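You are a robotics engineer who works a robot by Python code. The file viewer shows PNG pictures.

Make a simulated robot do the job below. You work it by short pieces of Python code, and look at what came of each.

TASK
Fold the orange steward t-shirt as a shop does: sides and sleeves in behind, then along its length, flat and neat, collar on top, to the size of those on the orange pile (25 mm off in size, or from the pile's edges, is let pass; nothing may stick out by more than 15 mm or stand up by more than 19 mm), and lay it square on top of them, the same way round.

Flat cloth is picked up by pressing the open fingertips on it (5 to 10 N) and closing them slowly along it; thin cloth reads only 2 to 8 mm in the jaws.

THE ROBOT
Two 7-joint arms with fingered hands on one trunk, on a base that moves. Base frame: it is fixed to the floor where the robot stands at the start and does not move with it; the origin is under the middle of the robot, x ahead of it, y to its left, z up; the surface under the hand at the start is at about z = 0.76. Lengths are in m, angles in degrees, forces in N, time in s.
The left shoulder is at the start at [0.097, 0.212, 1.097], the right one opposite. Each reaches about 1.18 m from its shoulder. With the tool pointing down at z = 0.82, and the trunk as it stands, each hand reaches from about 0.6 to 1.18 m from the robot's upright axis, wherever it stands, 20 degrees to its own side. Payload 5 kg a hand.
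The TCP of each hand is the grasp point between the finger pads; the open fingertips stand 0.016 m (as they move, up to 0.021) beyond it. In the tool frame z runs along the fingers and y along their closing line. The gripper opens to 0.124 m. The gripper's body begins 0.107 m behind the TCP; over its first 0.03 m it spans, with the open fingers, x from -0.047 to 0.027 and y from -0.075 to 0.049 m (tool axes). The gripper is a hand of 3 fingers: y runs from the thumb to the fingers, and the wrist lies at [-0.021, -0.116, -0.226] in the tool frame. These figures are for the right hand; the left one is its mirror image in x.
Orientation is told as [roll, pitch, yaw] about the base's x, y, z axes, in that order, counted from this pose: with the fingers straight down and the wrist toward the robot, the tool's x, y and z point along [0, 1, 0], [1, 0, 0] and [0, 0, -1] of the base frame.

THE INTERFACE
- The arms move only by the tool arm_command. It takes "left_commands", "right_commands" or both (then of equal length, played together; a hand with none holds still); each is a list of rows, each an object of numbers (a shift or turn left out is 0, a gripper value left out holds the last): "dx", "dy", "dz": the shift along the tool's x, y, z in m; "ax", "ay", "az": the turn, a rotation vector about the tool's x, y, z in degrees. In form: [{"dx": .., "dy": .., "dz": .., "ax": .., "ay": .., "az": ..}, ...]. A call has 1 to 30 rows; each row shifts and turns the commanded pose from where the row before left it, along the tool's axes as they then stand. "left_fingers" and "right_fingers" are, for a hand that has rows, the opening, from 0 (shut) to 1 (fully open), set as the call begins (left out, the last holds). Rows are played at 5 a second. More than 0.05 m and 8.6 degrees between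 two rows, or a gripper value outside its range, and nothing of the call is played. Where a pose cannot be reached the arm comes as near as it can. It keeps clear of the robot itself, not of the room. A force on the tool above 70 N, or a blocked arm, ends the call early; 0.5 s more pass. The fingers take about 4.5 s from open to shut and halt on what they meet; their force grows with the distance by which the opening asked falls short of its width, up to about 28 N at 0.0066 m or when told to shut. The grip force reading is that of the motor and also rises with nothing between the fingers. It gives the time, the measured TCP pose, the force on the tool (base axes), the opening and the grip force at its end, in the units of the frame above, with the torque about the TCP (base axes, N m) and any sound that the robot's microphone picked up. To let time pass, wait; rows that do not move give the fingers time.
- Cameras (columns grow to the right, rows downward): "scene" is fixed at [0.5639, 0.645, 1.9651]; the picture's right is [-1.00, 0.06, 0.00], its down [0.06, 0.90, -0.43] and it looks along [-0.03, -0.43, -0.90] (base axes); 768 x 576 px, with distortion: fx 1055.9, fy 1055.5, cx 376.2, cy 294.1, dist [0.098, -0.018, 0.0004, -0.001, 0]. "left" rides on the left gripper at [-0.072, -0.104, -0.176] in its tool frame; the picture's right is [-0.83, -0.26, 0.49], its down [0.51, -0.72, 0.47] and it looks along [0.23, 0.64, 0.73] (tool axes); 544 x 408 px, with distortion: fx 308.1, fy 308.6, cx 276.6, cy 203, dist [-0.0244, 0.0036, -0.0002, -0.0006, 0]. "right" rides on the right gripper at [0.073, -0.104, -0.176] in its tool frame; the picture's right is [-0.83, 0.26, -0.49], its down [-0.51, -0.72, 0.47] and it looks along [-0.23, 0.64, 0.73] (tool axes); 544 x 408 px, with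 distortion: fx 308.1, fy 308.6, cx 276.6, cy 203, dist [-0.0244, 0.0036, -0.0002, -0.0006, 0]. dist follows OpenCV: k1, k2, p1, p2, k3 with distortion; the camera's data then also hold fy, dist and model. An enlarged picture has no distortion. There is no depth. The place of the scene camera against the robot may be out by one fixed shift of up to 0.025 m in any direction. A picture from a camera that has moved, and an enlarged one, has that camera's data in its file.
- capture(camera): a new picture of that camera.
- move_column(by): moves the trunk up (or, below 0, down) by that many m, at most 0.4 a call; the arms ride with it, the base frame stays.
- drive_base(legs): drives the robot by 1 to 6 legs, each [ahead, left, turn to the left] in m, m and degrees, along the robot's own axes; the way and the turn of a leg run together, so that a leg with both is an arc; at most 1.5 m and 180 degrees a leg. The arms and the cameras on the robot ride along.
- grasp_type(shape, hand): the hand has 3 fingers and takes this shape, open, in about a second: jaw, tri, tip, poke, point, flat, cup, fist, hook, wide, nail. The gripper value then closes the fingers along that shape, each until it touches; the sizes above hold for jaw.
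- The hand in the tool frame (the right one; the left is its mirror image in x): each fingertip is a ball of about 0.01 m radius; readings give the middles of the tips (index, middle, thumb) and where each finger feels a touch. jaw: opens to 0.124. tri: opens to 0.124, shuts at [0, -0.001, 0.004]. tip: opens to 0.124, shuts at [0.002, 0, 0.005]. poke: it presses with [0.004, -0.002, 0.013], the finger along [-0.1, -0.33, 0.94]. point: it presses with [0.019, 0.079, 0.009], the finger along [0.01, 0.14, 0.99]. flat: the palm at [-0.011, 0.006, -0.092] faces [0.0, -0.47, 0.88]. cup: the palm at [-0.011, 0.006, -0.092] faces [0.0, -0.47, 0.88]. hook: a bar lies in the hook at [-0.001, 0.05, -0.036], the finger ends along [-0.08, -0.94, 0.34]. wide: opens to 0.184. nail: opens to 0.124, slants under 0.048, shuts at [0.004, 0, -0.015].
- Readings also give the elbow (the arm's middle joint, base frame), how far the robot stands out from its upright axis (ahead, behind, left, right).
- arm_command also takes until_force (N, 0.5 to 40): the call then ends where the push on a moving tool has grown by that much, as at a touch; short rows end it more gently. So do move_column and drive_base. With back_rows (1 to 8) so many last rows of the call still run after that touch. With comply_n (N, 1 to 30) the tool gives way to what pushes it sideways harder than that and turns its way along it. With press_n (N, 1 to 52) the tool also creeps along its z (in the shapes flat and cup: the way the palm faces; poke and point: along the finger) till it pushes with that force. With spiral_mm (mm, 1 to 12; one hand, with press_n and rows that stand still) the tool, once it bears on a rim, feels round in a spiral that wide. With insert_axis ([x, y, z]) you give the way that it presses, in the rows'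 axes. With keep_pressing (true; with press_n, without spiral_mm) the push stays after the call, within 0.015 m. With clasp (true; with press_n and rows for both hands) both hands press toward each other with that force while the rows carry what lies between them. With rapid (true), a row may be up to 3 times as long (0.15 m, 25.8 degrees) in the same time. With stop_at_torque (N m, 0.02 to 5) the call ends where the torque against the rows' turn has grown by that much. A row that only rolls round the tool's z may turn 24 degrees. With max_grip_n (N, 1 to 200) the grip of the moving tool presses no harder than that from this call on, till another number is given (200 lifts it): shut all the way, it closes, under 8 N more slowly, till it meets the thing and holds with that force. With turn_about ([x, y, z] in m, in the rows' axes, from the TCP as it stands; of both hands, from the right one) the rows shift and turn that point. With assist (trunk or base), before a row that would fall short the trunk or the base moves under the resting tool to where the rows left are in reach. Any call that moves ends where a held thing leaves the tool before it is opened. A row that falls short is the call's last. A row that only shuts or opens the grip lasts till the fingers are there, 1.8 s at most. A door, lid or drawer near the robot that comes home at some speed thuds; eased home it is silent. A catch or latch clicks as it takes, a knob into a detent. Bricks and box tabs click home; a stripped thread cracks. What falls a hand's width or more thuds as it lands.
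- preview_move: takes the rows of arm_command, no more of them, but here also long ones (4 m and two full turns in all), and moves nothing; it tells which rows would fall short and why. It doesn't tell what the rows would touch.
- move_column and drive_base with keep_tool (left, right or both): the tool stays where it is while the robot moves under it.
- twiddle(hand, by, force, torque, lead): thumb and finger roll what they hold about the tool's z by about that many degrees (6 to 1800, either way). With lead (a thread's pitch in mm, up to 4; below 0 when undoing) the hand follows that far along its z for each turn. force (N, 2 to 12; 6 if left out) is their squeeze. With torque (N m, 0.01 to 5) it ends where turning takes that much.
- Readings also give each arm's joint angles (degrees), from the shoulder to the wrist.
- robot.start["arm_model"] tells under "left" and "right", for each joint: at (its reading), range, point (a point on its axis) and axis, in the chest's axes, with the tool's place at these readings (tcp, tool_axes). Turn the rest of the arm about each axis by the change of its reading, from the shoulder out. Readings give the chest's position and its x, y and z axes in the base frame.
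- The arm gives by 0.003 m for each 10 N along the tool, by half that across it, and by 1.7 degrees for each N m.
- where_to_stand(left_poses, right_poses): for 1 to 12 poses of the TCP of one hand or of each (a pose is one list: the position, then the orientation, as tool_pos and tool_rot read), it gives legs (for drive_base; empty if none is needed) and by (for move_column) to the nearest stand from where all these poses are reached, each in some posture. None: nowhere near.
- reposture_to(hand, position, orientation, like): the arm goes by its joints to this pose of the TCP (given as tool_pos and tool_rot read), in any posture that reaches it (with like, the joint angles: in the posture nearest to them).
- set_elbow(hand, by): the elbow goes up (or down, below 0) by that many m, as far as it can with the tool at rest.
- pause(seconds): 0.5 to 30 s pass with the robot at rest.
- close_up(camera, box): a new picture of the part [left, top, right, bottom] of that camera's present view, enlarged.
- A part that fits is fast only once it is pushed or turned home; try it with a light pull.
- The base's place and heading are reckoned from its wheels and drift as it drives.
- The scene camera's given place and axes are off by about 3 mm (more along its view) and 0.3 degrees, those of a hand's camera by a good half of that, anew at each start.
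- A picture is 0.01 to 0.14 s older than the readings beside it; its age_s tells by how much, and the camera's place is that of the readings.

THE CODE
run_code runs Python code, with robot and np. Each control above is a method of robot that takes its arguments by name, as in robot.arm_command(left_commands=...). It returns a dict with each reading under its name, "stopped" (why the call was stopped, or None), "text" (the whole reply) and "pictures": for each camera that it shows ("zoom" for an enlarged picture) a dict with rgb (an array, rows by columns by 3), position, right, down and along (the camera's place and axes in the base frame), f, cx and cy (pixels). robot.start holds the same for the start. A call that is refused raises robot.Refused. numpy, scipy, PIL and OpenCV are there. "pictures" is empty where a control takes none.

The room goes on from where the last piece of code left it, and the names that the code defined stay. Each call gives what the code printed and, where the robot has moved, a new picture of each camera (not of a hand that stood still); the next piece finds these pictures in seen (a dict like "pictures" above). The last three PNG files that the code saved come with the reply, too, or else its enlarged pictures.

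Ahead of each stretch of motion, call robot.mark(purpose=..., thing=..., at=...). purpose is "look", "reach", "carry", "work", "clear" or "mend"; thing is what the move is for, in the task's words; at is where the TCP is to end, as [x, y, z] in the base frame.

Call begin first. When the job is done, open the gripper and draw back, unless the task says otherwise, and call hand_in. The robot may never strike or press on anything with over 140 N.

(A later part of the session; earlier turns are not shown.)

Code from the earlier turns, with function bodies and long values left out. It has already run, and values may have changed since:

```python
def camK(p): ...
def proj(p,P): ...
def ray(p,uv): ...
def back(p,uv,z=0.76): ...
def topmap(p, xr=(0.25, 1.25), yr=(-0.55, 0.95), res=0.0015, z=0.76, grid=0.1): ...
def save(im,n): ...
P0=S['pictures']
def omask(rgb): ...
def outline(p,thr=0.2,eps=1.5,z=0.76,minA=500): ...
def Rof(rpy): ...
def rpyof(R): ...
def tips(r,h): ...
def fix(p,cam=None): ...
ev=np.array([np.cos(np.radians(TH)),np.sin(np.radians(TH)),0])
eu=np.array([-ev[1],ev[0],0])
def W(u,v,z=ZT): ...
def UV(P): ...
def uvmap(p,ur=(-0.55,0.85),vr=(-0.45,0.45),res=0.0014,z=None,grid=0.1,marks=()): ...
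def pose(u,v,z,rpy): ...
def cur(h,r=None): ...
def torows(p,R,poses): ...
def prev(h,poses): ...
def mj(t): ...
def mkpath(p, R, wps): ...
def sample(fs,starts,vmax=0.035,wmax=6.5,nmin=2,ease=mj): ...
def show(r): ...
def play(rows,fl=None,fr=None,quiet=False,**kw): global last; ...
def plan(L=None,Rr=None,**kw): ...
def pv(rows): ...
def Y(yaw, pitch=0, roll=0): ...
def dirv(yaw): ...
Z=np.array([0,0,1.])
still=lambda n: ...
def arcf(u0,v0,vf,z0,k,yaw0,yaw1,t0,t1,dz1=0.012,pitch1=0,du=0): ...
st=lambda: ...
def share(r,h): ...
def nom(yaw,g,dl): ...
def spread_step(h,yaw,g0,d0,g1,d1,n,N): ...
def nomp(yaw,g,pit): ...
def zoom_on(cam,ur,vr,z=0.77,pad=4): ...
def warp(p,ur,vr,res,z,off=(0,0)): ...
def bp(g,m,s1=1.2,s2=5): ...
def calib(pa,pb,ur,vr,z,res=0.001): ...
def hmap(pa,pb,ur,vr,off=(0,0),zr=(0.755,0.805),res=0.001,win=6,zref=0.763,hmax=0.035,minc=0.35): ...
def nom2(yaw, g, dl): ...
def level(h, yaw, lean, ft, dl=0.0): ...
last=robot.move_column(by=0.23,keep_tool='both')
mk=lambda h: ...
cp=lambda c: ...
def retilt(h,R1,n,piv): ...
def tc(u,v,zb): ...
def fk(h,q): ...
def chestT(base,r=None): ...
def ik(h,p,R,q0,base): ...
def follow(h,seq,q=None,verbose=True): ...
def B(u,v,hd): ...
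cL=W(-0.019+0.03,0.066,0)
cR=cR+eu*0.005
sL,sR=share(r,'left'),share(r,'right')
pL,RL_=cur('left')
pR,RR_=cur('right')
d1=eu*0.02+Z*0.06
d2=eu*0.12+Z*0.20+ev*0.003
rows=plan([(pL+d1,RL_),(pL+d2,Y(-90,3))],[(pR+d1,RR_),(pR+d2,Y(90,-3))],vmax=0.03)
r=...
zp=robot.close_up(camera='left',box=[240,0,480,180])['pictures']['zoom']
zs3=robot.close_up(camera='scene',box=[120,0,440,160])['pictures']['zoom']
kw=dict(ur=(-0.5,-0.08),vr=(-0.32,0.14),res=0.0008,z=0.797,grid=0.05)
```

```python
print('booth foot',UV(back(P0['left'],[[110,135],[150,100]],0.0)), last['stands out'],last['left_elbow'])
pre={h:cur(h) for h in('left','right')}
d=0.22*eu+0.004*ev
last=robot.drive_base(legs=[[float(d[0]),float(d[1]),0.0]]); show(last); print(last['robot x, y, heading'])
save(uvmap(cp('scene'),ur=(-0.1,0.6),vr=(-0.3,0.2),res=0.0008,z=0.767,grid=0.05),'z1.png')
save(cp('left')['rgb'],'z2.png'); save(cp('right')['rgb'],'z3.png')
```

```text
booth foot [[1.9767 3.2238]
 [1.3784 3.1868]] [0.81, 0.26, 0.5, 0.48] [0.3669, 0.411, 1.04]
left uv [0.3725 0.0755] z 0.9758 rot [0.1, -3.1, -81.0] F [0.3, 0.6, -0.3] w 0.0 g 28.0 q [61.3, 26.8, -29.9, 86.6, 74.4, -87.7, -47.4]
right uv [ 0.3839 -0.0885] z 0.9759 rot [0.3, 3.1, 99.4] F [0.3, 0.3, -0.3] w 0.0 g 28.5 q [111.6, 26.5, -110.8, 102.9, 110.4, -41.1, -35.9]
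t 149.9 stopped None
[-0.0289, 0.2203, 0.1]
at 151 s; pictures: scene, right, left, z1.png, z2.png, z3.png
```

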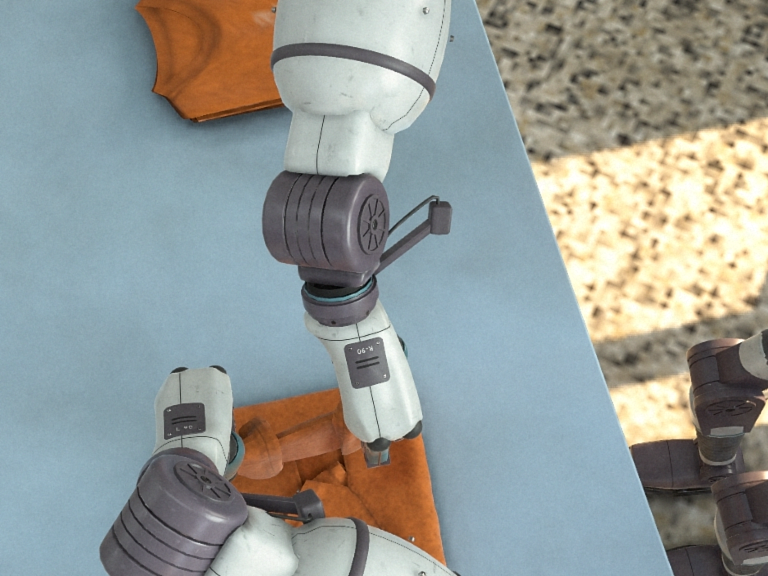

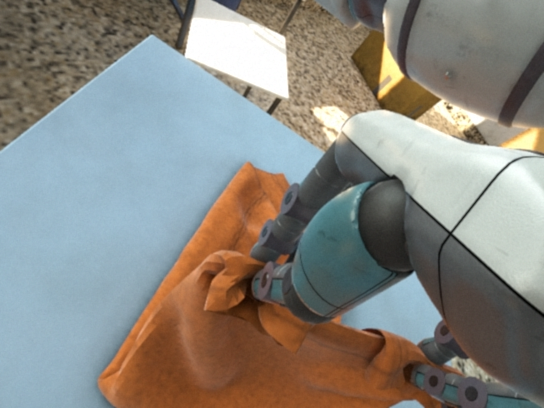

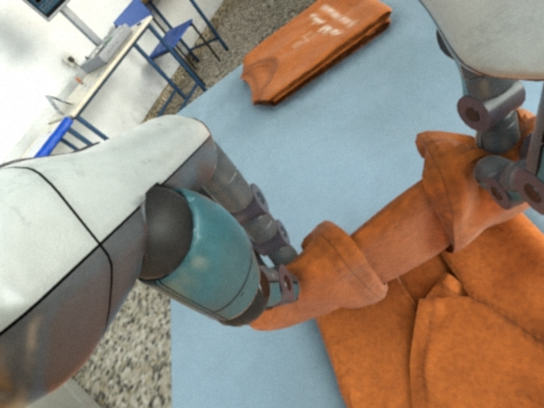

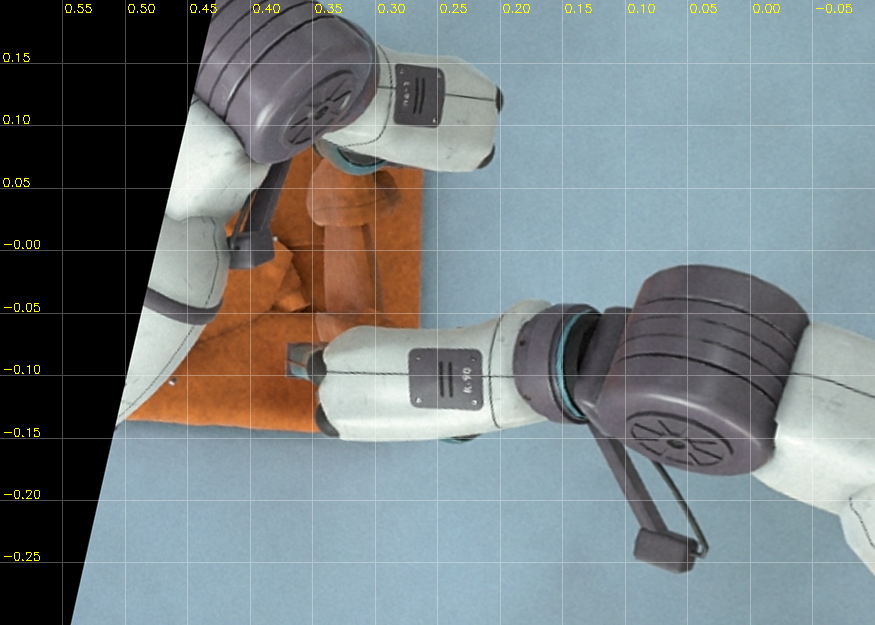

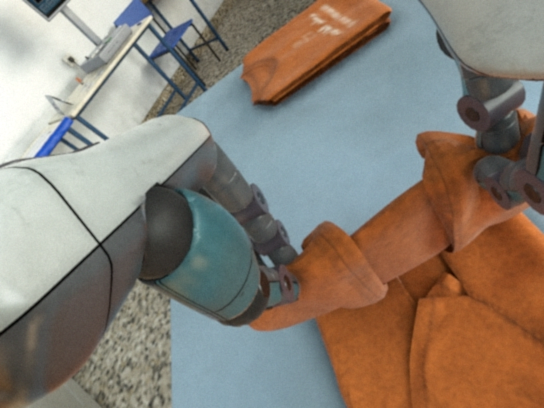

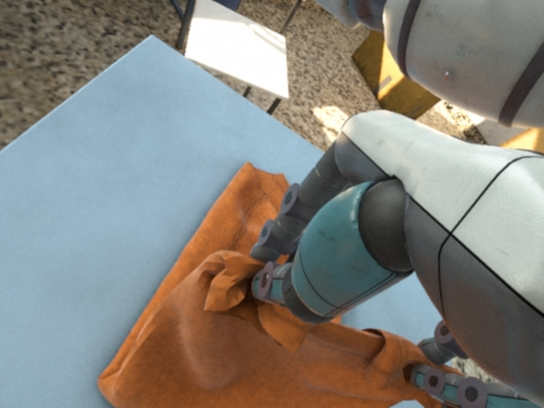

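```python
wl=[(W(0.472,0.078,0.962),Y(-90,9)),(W(0.545,0.080,0.89),Y(-90,15)),(W(0.577,0.081,0.810),Y(-90,18))]
wr=[(W(0.468,-0.086,0.958),Y(90,-9)),(W(0.534,-0.084,0.886),Y(90,-15)),(W(0.565,-0.083,0.810),Y(90,-18))]
rows=plan(wl,wr,vmax=0.028)
if pv(rows):
    robot.mark(purpose='work',thing='fold the orange t-shirt along its length',at=[float(a) for a in wr[-1][0]])
    r=play(rows)
    save(uvmap(cp('scene'),ur=(0.15,0.6),vr=(-0.25,0.2),res=0.0006,z=0.775,grid=0.05),'z1.png')
    kw=dict(ur=(0.25,0.72),vr=(-0.22,0.2),res=0.0009,z=0.772,grid=0.05)
    save(np.concatenate([uvmap(cp('left'),**kw),uvmap(cp('right'),**kw)],1),'z2.png')
```

```text
17 rows: every row is in reach
left uv [0.5749 0.081 ] z 0.8106 rot [0.0, -17.7, -80.8] F [0.0, 0.2, 0.3] w 0.0 g 27.9 q [46.4, 34.3, -15.6, 67.9, 91.4, -84.1, -82.6]
right uv [ 0.5632 -0.0834] z 0.8107 rot [0.0, 17.8, 99.3] F [0.4, -0.1, -0.1] w 0.0 g 28.3 q [95.0, -1.7, -109.1, 78.4, 88.0, -51.1, -19.1]
t 154.8 stopped None
at 155 s; pictures: scene, right, left, z1.png, z2.png
```

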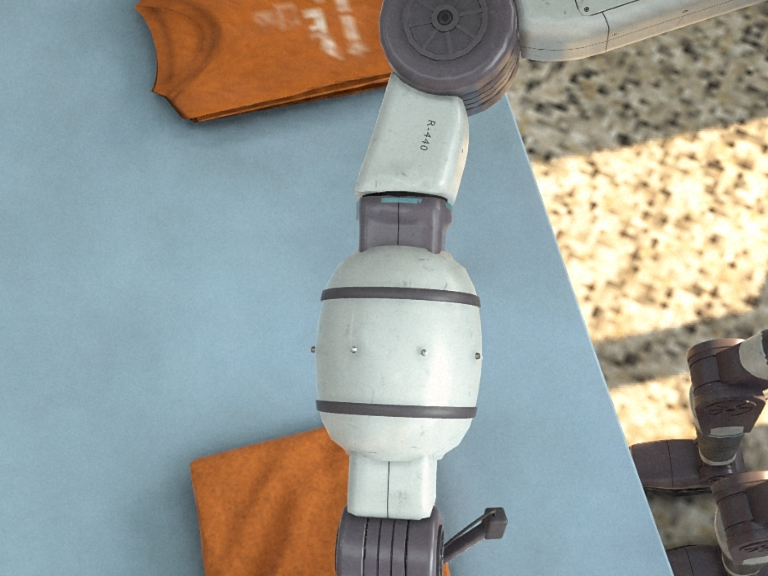

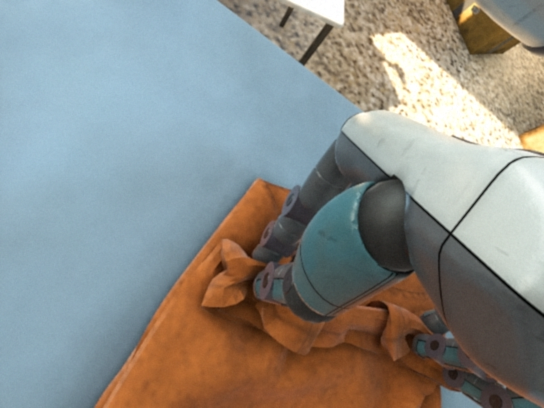

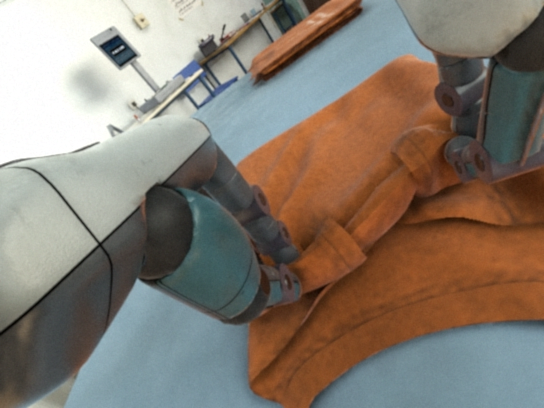

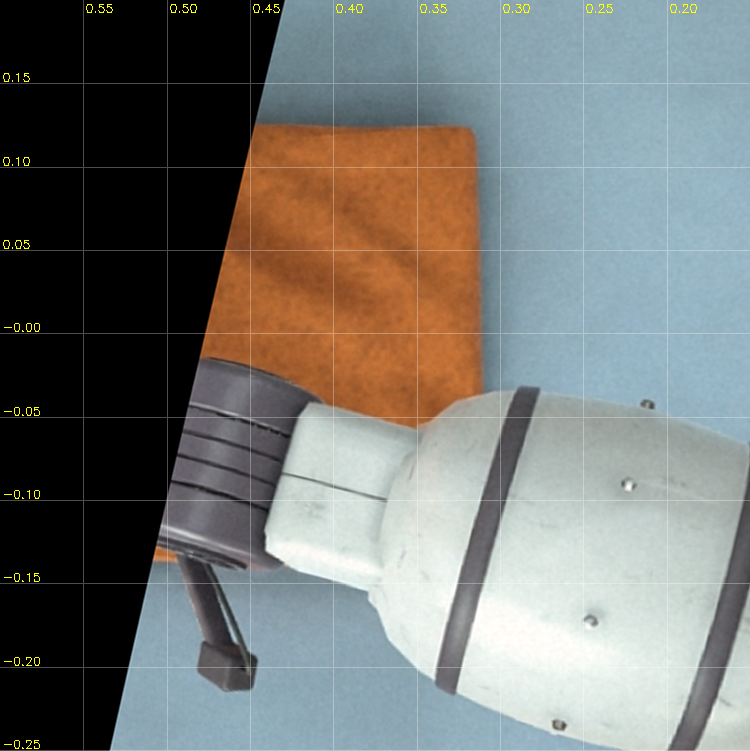

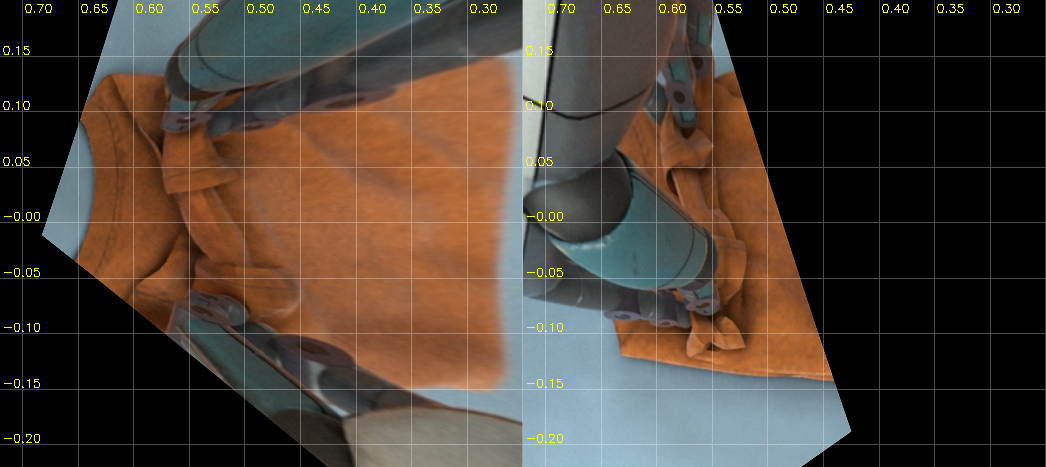

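```python
pL,RL_=cur('left'); pR,RR_=cur('right')
robot.mark(purpose='clear',thing='let go of the hem of the orange t-shirt',at=[float(a) for a in pR+Z*0.005])
rows=plan([(pL+Z*0.005,Y(-90,8))],[(pR+Z*0.005,Y(90,-8))],nmin=13,ease=lambda t:t)
r=play(rows,fl=0.58,fr=0.58)
save(robot.close_up(camera='left',box=[224,110,544,350])['pictures']['zoom']['rgb'],'z1.png')
save(robot.close_up(camera='right',box=[150,168,470,408])['pictures']['zoom']['rgb'],'z2.png')
```

```text
left uv [0.5748 0.0809] z 0.816 rot [-0.2, -8.3, -80.7] F [0.6, 0.6, -0.2] w 0.0717 g 0.0 q [47.9, 35.8, -19.8, 72.7, 84.3, -83.6, -75.8]
right uv [ 0.5636 -0.0837] z 0.8158 rot [-0.1, 8.1, 99.3] F [0.2, -0.1, -0.1] w 0.0733 g 0.0 q [92.2, 3.7, -105.6, 82.1, 88.6, -44.8, -23.4]
t 157.9 stopped None
at 158 s; pictures: scene, right, left, z1.png, z2.png
```

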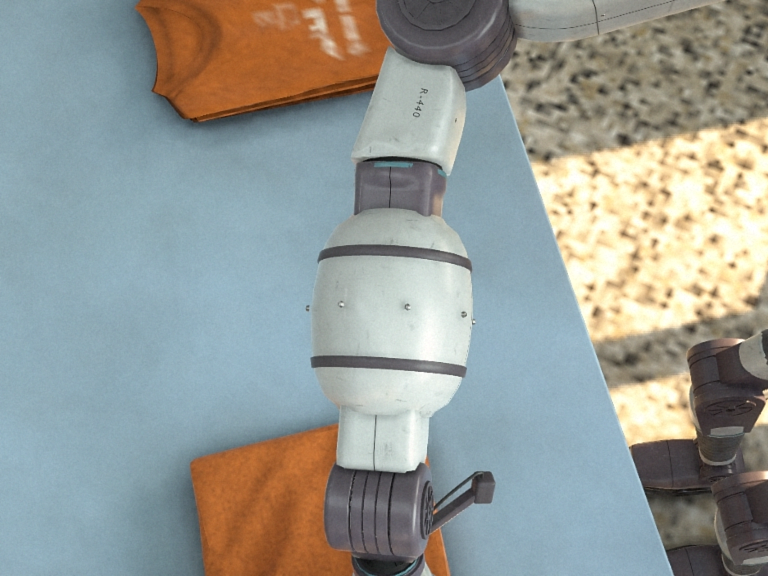

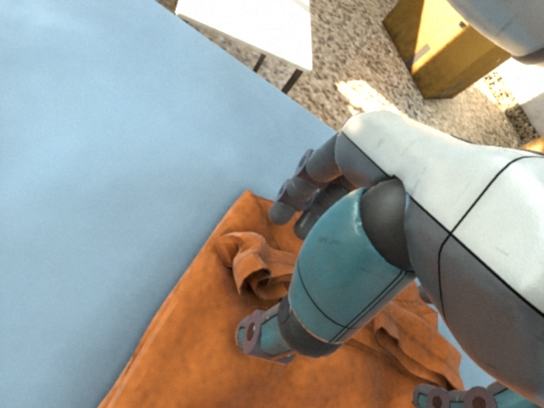

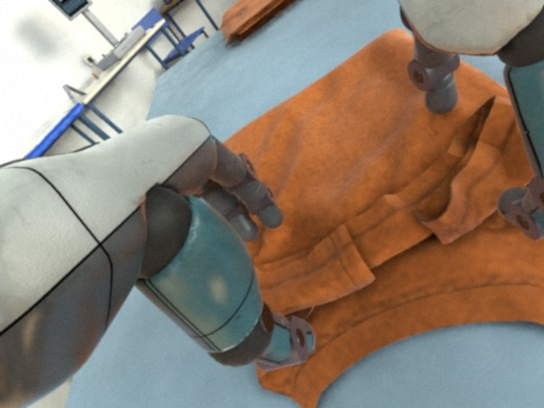

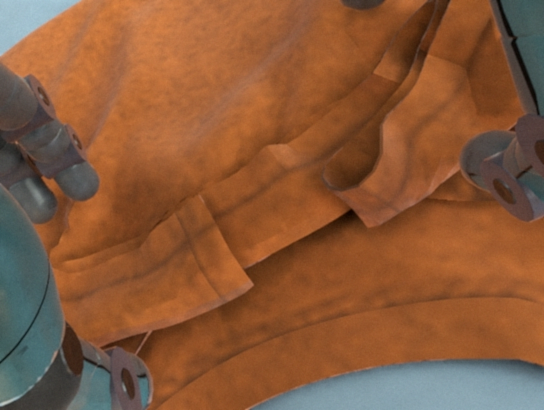

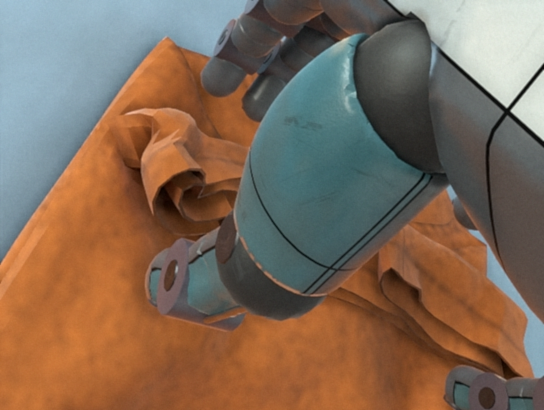

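```python
ur,vr=(0.44,0.66),(-0.15,0.14)
pa=zoom_on('right',ur,vr,z=0.785); pb=zoom_on('left',ur,vr,z=0.785)
im,H,c=hmap(pa,pb,ur,vr,(-0.006,0.004),zr=(0.76,0.83),hmax=0.06,zref=0.763,win=5); save(im,'z1.png')
kw=dict(ur=ur,vr=vr,res=0.0005,z=0.795,grid=0.05,marks=mk('left')+mk('right'))
save(np.concatenate([uvmap(pb,**kw),uvmap(pa,**kw)],1),'z2.png')
print(np.round(tips(last,'left'),4),np.round(tips(last,'right'),4))
```

```text
[[0.6888 0.4901 0.8175]
 [0.7131 0.4933 0.8179]
 [0.6818 0.5807 0.8065]] [[0.5138 0.5412 0.8051]
 [0.5373 0.5443 0.8049]
 [0.537  0.4517 0.8189]]
at 158 s; pictures: z1.png, z2.png
```

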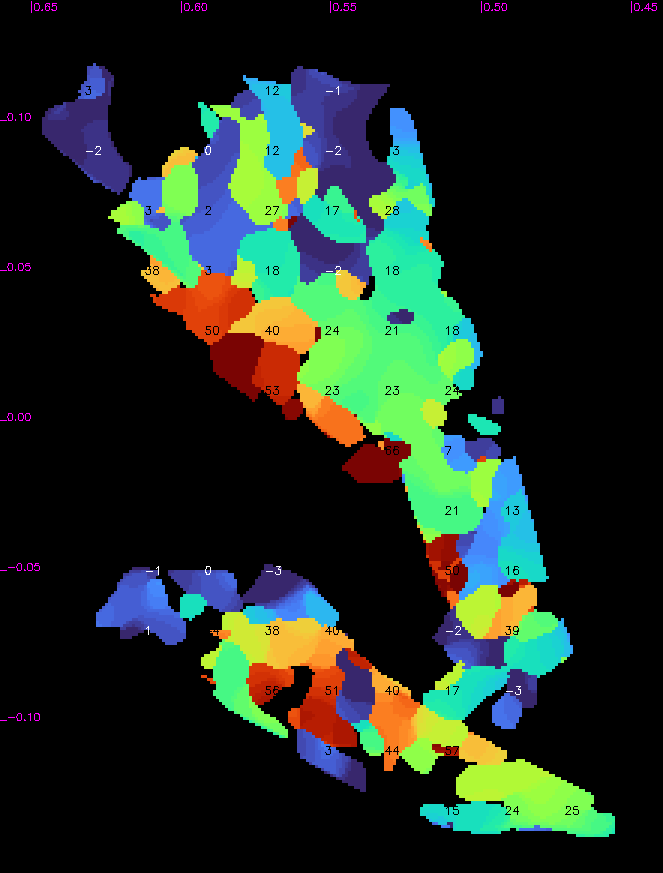

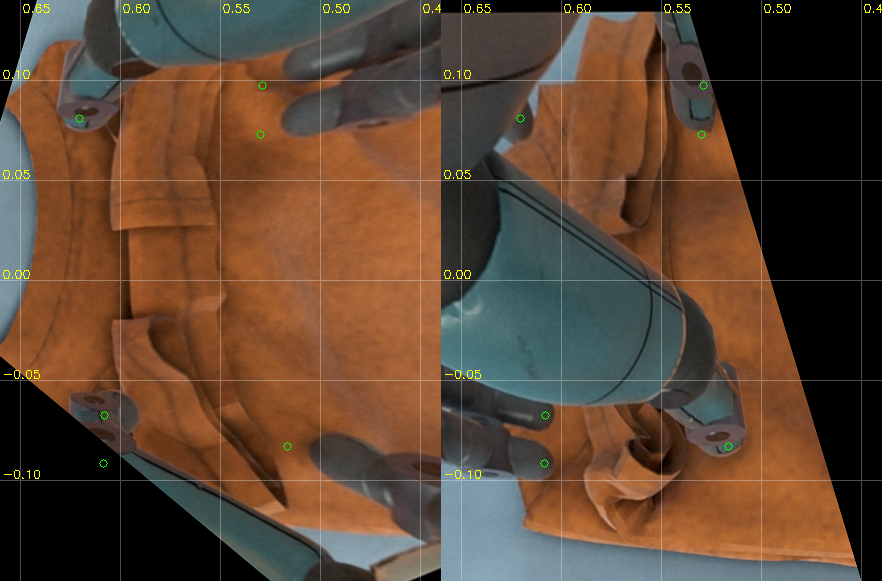

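```python
def nom3(yaw,g,dl,anchor):
    # dl: height of the sweeping tip over the anchor tip; returns TCP offset from the anchor ball centre
    Dd=g+0.02; own=np.interp(g,[0.04,0.124],[0.0002,0.0025])
    th=dl if anchor=='fingers' else -dl      # thumb over fingers
    R=Y(yaw,-np.degrees(np.arcsin((th-own)/Dd)))
    tip=np.array([0,Dd/2,0.005]) if anchor=='fingers' else np.array([0,-Dd/2,0.005-own])
    return -R@tip,R
g0=0.022
AL=W(0.490,0.062,0); AR=W(0.478,-0.086,0)
oL,RL=nom3(-90,g0,0.007,'fingers'); oR,RR=nom3(90,g0,0.007,'thumb')
pL,RL_=cur('left'); pR,RR_=cur('right')
rows=plan([(pL+Z*0.03-eu*0.005,RL_),(AL+oL+Z*0.838,RL),(AL+oL+Z*0.786,RL)],[(pR+Z*0.035-eu*0.005,RR_),(AR+oR+Z*0.842,RR),(AR+oR+Z*0.783,RR)],vmax=0.017)
if pv(rows):
    robot.mark(purpose='work',thing='sweep the hem of the orange t-shirt flat',at=[float(a) for a in AR+oR+eu*0.05+Z*0.78])
    r=play(rows,fl=g0/0.124,fr=g0/0.124)
    r=play({'left':still(5),'right':still(5)},press_n=6)
    print(share(r,'left'),share(r,'right')); print(np.c_[UV(tips(r,'left')),tips(r,'left')[:,2]-0.01],np.c_[UV(tips(r,'right')),tips(r,'right')[:,2]-0.01])
    save(robot.close_up(camera='left',box=[224,168,544,408])['pictures']['zoom']['rgb'],'z1.png')
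    save(robot.close_up(camera='right',box=[150,130,470,370])['pictures']['zoom']['rgb'],'z2.png')
```

```text
15 rows: every row is in reach
left uv [0.5105 0.0626] z 0.7938 rot [0.1, 9.4, -80.4] F [0.0, 0.2, 0.8] w 0.0219 g 0.1 q [50.9, 33.3, -31.3, 80.6, 67.0, -83.1, -60.3]
right uv [ 0.4975 -0.0856] z 0.7926 rot [0.0, -9.7, 99.3] F [-0.6, 0.1, 4.0] w 0.0199 g 0.0 q [81.9, 18.2, -97.2, 86.6, 99.8, -35.5, -47.1]
t 161.9 stopped None
left uv [0.5109 0.0618] z 0.7906 rot [0.2, 9.2, -80.4] F [1.1, -1.2, 5.9] w 0.0223 g 0.0 q [50.7, 33.2, -31.2, 80.4, 67.1, -82.7, -60.6]
right uv [ 0.4978 -0.086 ] z 0.7916 rot [-0.1, -9.7, 99.3] F [-0.4, 0.5, 6.2] w 0.0209 g 0.1 q [81.8, 18.1, -97.3, 86.5, 99.7, -35.5, -47.2]
t 163.1 stopped None
(np.float64(-0.12552282324081898), np.float64(5.9)) (np.float64(1.2008927897514803), np.float64(6.2))
[[0.4921 0.0536 0.7726]
 [0.4916 0.0779 0.7725]
 [0.533  0.0624 0.7801]] [[ 0.5189 -0.0947  0.7791]
 [ 0.5195 -0.0696  0.78  ]
 [ 0.4764 -0.0865  0.7739]]
at 163 s; pictures: scene, right, left, z1.png, z2.png
```

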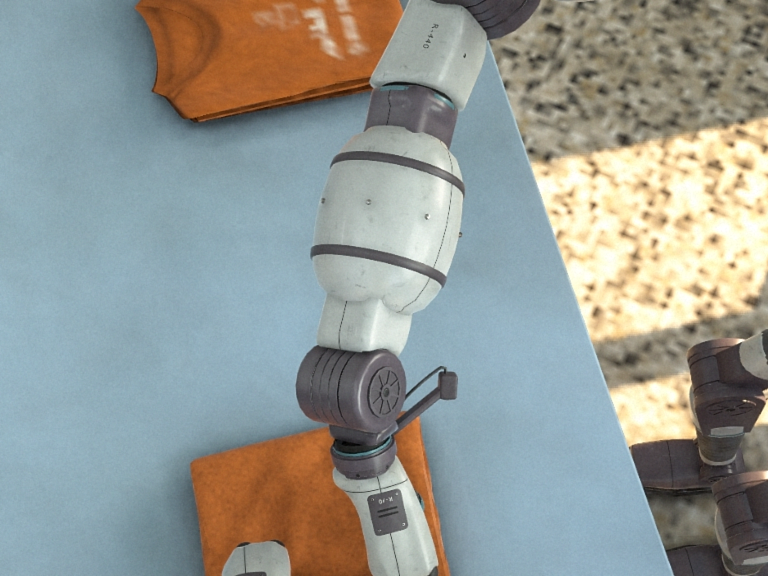

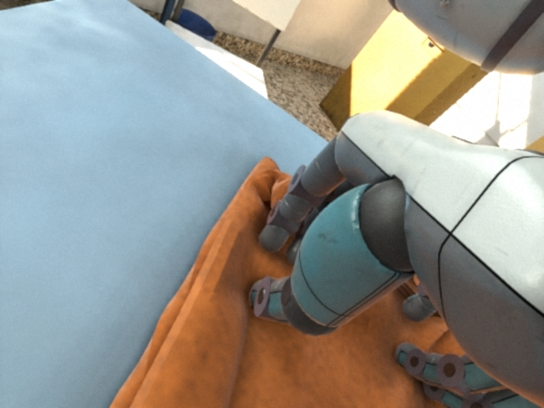

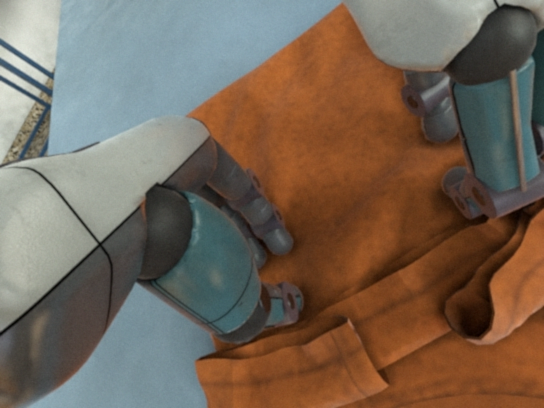

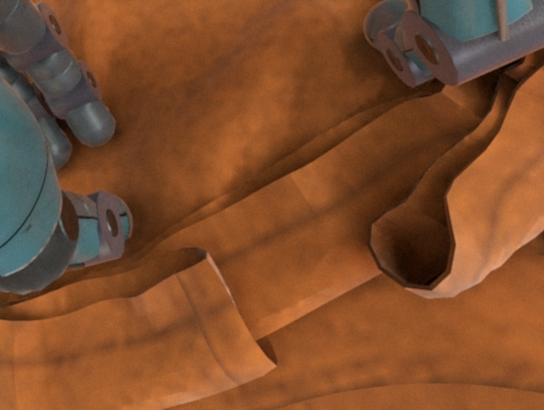

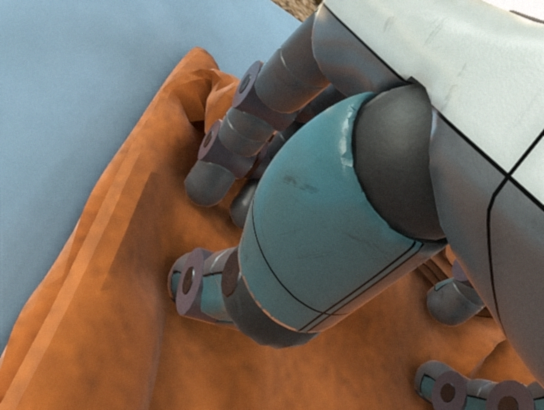

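```python
n=19
gs=np.linspace(g0,0.124,n+1); ds=np.interp(gs,[g0,0.04,0.124],[0.007,0.004,0.003])
psL=[nom3(-90,a_,b_,'fingers') for a_,b_ in zip(gs,ds)]; psR=[nom3(90,a_,b_,'thumb') for a_,b_ in zip(gs,ds)]
r=play({'left':torows(*psL[0],psL[1:]),'right':torows(*psR[0],psR[1:])},fl=1.0,fr=1.0,press_n=6)
print(share(r,'left'),share(r,'right')); print(np.c_[UV(tips(r,'left')),tips(r,'left')[:,2]-0.01],np.c_[UV(tips(r,'right')),tips(r,'right')[:,2]-0.01])
save(robot.close_up(camera='left',box=[224,168,544,408])['pictures']['zoom']['rgb'],'z1.png')
save(robot.close_up(camera='right',box=[150,130,470,370])['pictures']['zoom']['rgb'],'z2.png')
```

```text
left uv [0.563  0.0622] z 0.789 rot [0.3, 0.3, -80.5] F [1.1, -1.4, 6.3] w 0.1156 g 0.0 q [46.8, 36.5, -24.5, 77.7, 76.9, -81.1, -70.1]
right uv [ 0.5495 -0.0862] z 0.786 rot [0.1, -1.7, 99.6] F [0.8, -1.5, 4.6] w 0.1129 g 0.1 q [85.4, 9.5, -101.5, 82.6, 91.7, -38.5, -34.5]
t 167.4 stopped None
(np.float64(0.2726176472251861), np.float64(6.3)) (np.float64(0.9222647130974064), np.float64(4.6))
[[0.5043 0.0546 0.7725]
 [0.4908 0.0785 0.7739]
 [0.6078 0.0571 0.7708]] [[ 0.6208 -0.0947  0.7745]
 [ 0.6216 -0.0706  0.7736]
 [ 0.4791 -0.0861  0.7726]]
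at 168 s; pictures: scene, right, left, z1.png, z2.png
```

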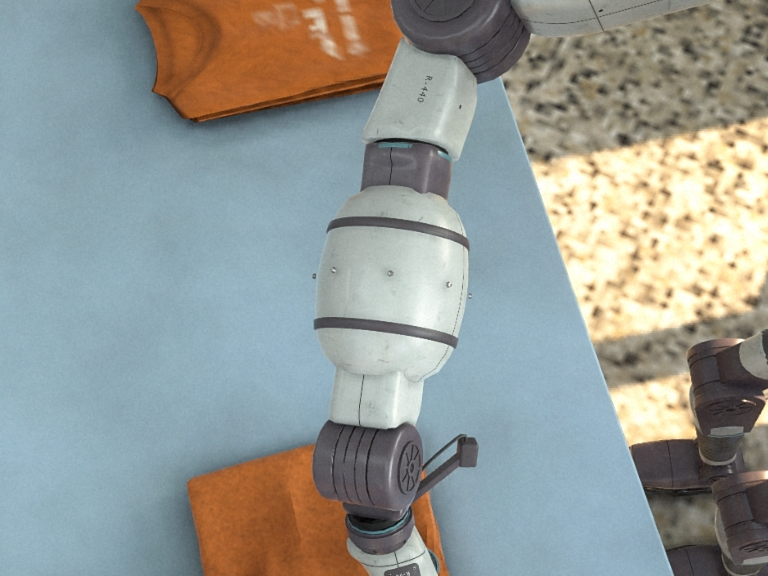

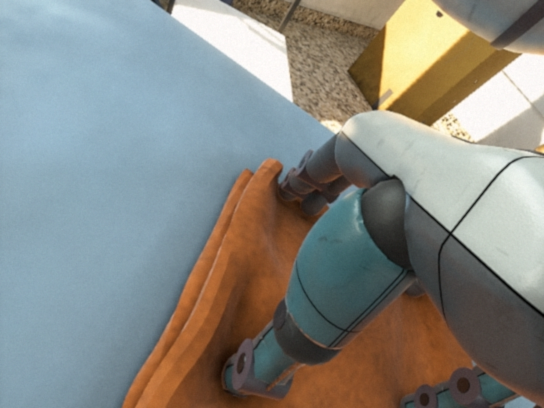

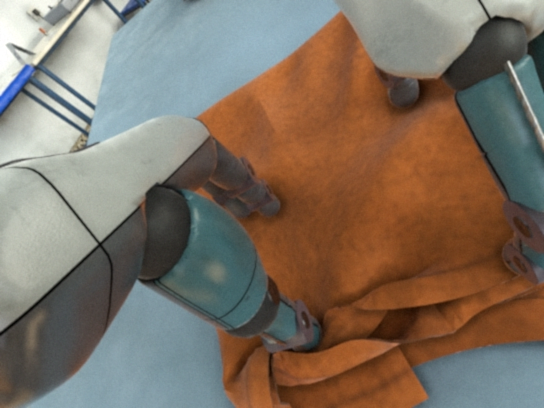

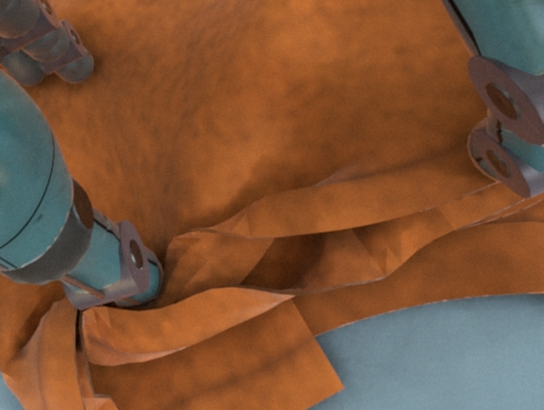

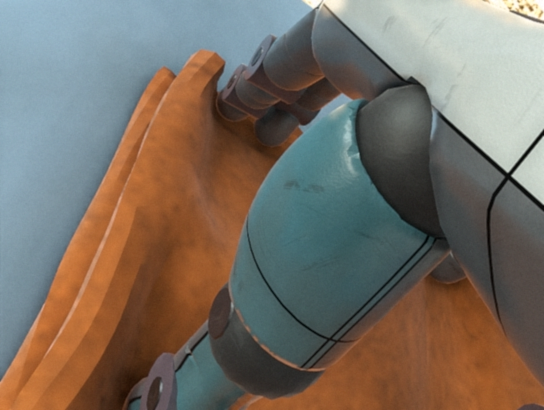

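```python
pL,RL_=cur('left'); pR,RR_=cur('right')
RL2=Y(-90,9); RR2=Y(90,-7)
wl=[(pL+Z*0.019,RL2),(pL+Z*0.018+eu*0.035,RL2),(pL+Z*0.05+eu*0.045,RL2),(W(0.58,0.10,0.93),Y(-88,0))]
wr=[(pR+Z*0.017,RR2),(pR+Z*0.016+eu*0.035,RR2),(pR+Z*0.05+eu*0.045,RR2),(W(0.53,-0.11,0.93),Y(80,0))]
rows={'left':[],'right':[]}; s_=st()
for k,(n_) in enumerate((3,4,3,4)):
    fs={'left':mkpath(*s_['left'],[wl[k]]),'right':mkpath(*s_['right'],[wr[k]])}
    rr=sample(fs,s_,nmin=n_,ease=(lambda t:t)); s_={'left':wl[k],'right':wr[k]}
    for h in rows: rows[h]+=rr[h]
if pv(rows):
    r=play(rows)
    kw=dict(ur=(0.28,0.72),vr=(-0.2,0.2),res=0.0008,z=0.783,grid=0.05)
    save(np.concatenate([uvmap(cp('left'),**kw),uvmap(cp('right'),**kw)],1),'z1.png')
    save(zoom_on('left',(0.5,0.7),(-0.15,0.14),z=0.785)['rgb'],'z2.png'); save(zoom_on('right',(0.5,0.7),(-0.15,0.14),z=0.785)['rgb'],'z3.png')
```

```text
14 rows: every row is in reach
left uv [0.5802 0.1001] z 0.9281 rot [-0.1, 0.0, -78.7] F [0.2, 0.0, -0.2] w 0.1168 g 0.0 q [56.1, 39.1, -22.9, 80.0, 80.2, -89.9, -62.3]
right uv [ 0.5295 -0.1099] z 0.9284 rot [0.0, -0.3, 88.9] F [0.2, 0.0, 0.0] w 0.1187 g 0.1 q [97.9, 15.5, -101.1, 101.2, 79.8, -41.3, -2.2]
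t 174.5 stopped None
at 175 s; pictures: scene, right, left, z1.png, z2.png, z3.png
```

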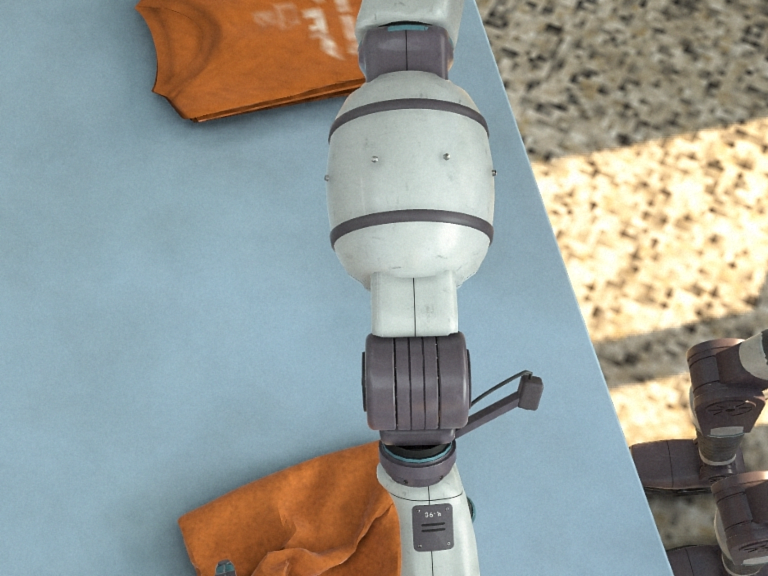

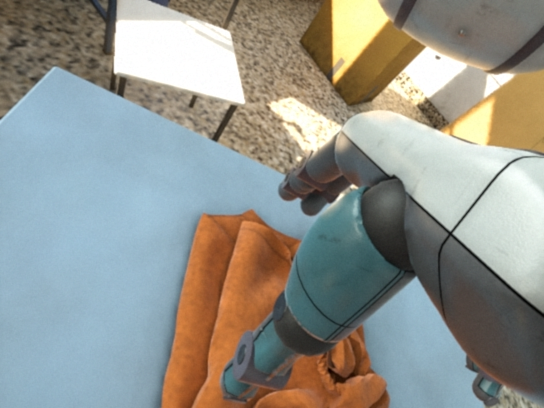

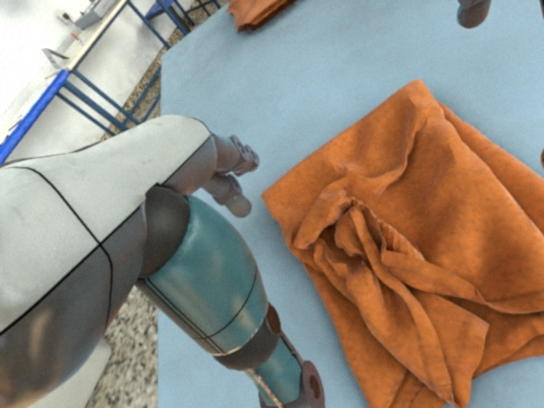

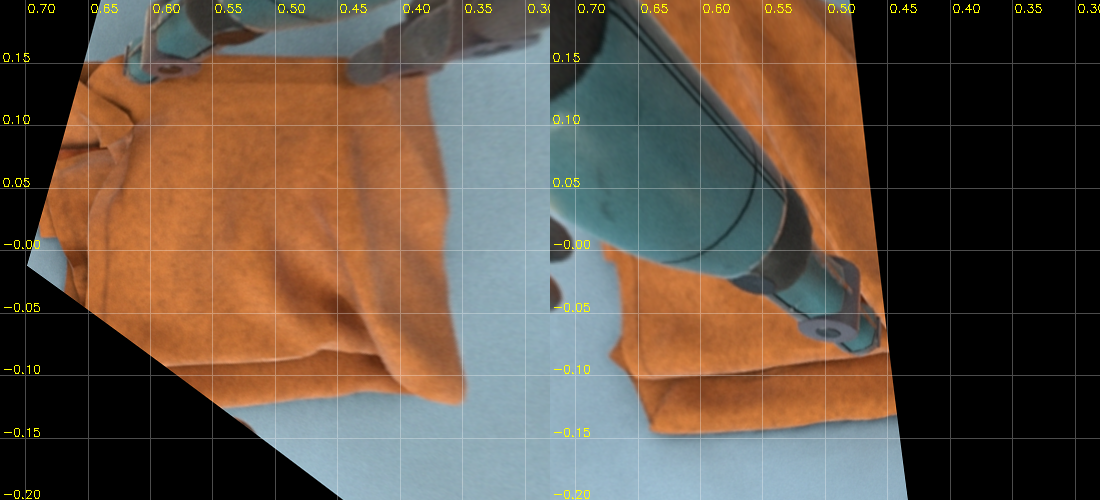

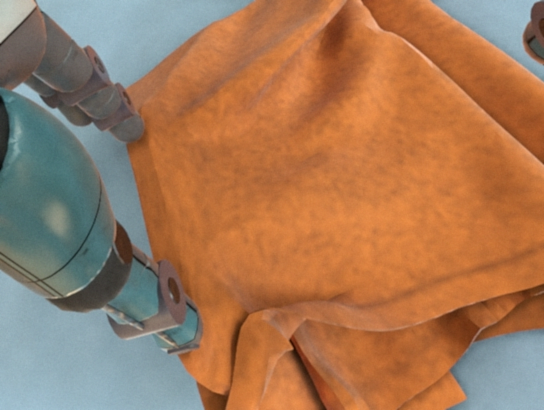

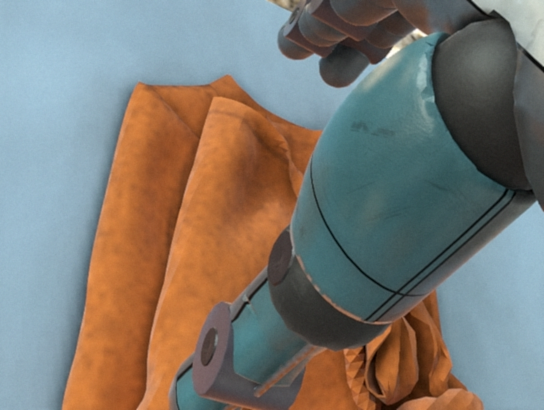

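```python
print(last['text'])
kw=dict(ur=(0.28,0.75),vr=(-0.2,0.22),res=0.0006,z=0.783,grid=0.05)
zl=robot.close_up(camera='left',box=[160,70,544,408])['pictures']['zoom']
save(uvmap(zl,**kw),'z1.png')
save(robot.close_up(camera='left',box=[270,170,544,408])['pictures']['zoom']['rgb'],'z2.png')
save(robot.close_up(camera='scene',box=[160,426,420,576])['pictures']['zoom']['rgb'],'z3.png')
```

```text
time_s: 174.5
left_tool_pos: [0.7073, 0.544, 0.9281]
left_tool_rot: [-0.1, 0.0, -78.7]
left_contact_force: [0.2, 0.0, -0.2]
left_ft_torque: [-0.02, 0.06, -0.02]
left_gripper_width: 0.1168
left_grip_force: 0.0
left_shape: jaw
left_fingertips: [[-0.007, 0.0473, 0.0081], [0.016, 0.0723, 0.0048], [-0.0013, -0.0558, 0.0055]]
left_joint angles: [56.1, 39.1, -22.9, 80.0, 80.2, -89.9, -62.3]
left_elbow: [0.278, 0.7219, 1.055]
right_tool_pos: [0.5083, 0.4601, 0.9284]
right_tool_rot: [0.0, -0.3, 88.9]
right_contact_force: [0.2, 0.0, 0.0]
right_ft_torque: [0.01, 0.02, 0.02]
right_gripper_width: 0.1187
right_grip_force: 0.1
right_shape: jaw
right_fingertips: [[0.0081, 0.0713, 0.0036], [-0.016, 0.072, 0.0045], [-0.0002, -0.0712, 0.0015]]
right_joint angles: [97.9, 15.5, -101.1, 101.2, 79.8, -41.3, -2.2]
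right_elbow: [0.4733, -0.0871, 1.248]
left joints allow a turn about the tool's z of: [120.0, -110.0]
right joints allow a turn about the tool's z of: [160.0, -170.0]
trunk travel left (down, up): [-0.515, 0.048]
robot x, y, heading: [-0.0279, 0.2215, -0.3]
stands out: [0.79, 0.26, 0.59, 0.38]
chest position: [-0.0078, 0.2214, 1.336]
chest axes: [[0.9556, -0.004, -0.2947], [0.0041, 1.0, -0.0002], [0.2947, -0.001, 0.9556]]
at 178 s; pictures: z1.png, z2.png, z3.png
```

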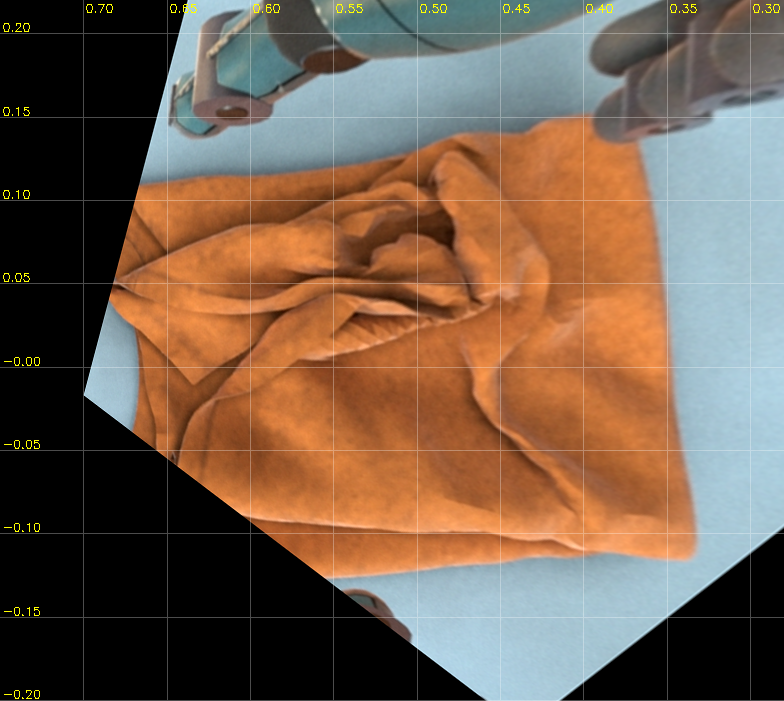

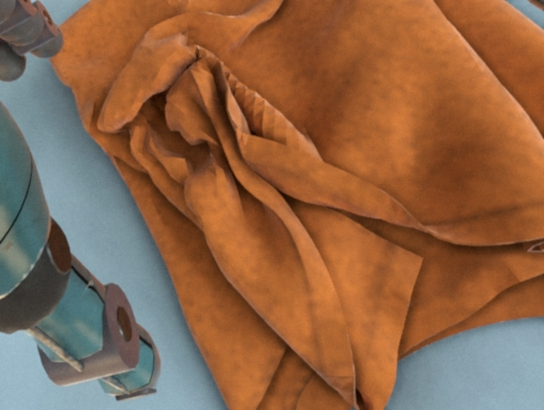

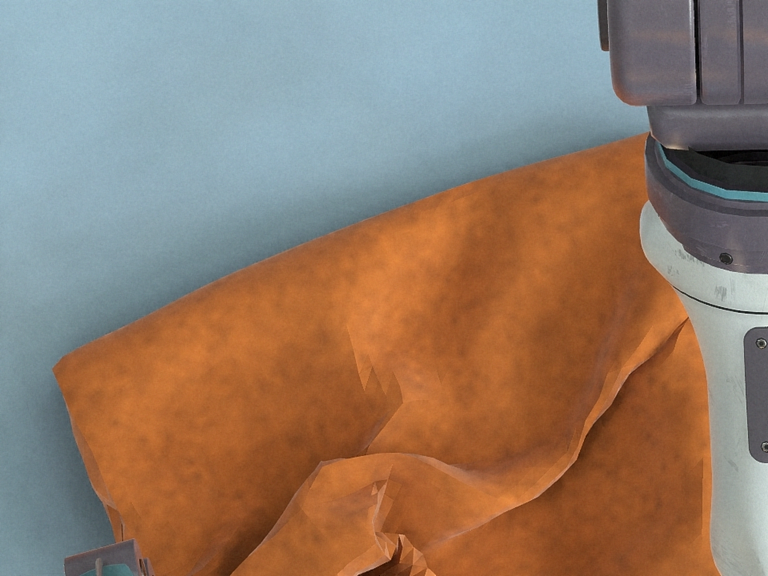

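```python
ps=zoom_on('scene',(0.30,0.5),(-0.15,0.17)); pl=zoom_on('left',(0.30,0.5),(-0.15,0.17))
kw=dict(ur=(0.28,0.52),vr=(-0.17,0.19),res=0.0006,z=0.777,grid=0.02)
save(np.concatenate([uvmap(ps,**kw),uvmap(pl,**kw)],1),'z1.png')
im,H,c=hmap(ps,pl,(0.32,0.5),(-0.13,0.16),(0,0.005),zr=(0.755,0.83),hmax=0.06); save(im,'z2.png')
print(calib(ps,pl,(0.37,0.41),(0.0,0.1),0.785))
yw=-82
for h,v,u in(('left',0.112,0.385),('right',-0.082,0.358)):
    p,R=cur(h)
    y0=-88 if h=='left' else 80
    seq=[(W(u+0.06,v,0.90),Y((y0+yw)/2)),(W(u,v,0.86),Y(yw,-9)),(W(u,v,0.785),Y(yw,-9)),(W(u+0.03,v,1.0),Y(yw,0)),(W(u+0.03,v,1.19),Y(yw,15))]
    print(h,robot.preview_move(**{h+'_commands':torows(p,R,seq)})['text'])
```

```text
((np.float64(-0.007670985251665116), np.float64(0.008338997185230256)), np.float32(0.49823233))
left every row is in reach
left fingertips at the last pose, as now bent (base frame): [[0.759, 0.314, 1.203], [0.782, 0.32, 1.203], [0.725, 0.449, 1.168]]
right every row is in reach
right fingertips at the last pose, as now bent (base frame): [[0.588, 0.26, 1.204], [0.565, 0.252, 1.203], [0.538, 0.39, 1.169]]
at 182 s; pictures: scene, left, z1.png, z2.png
```

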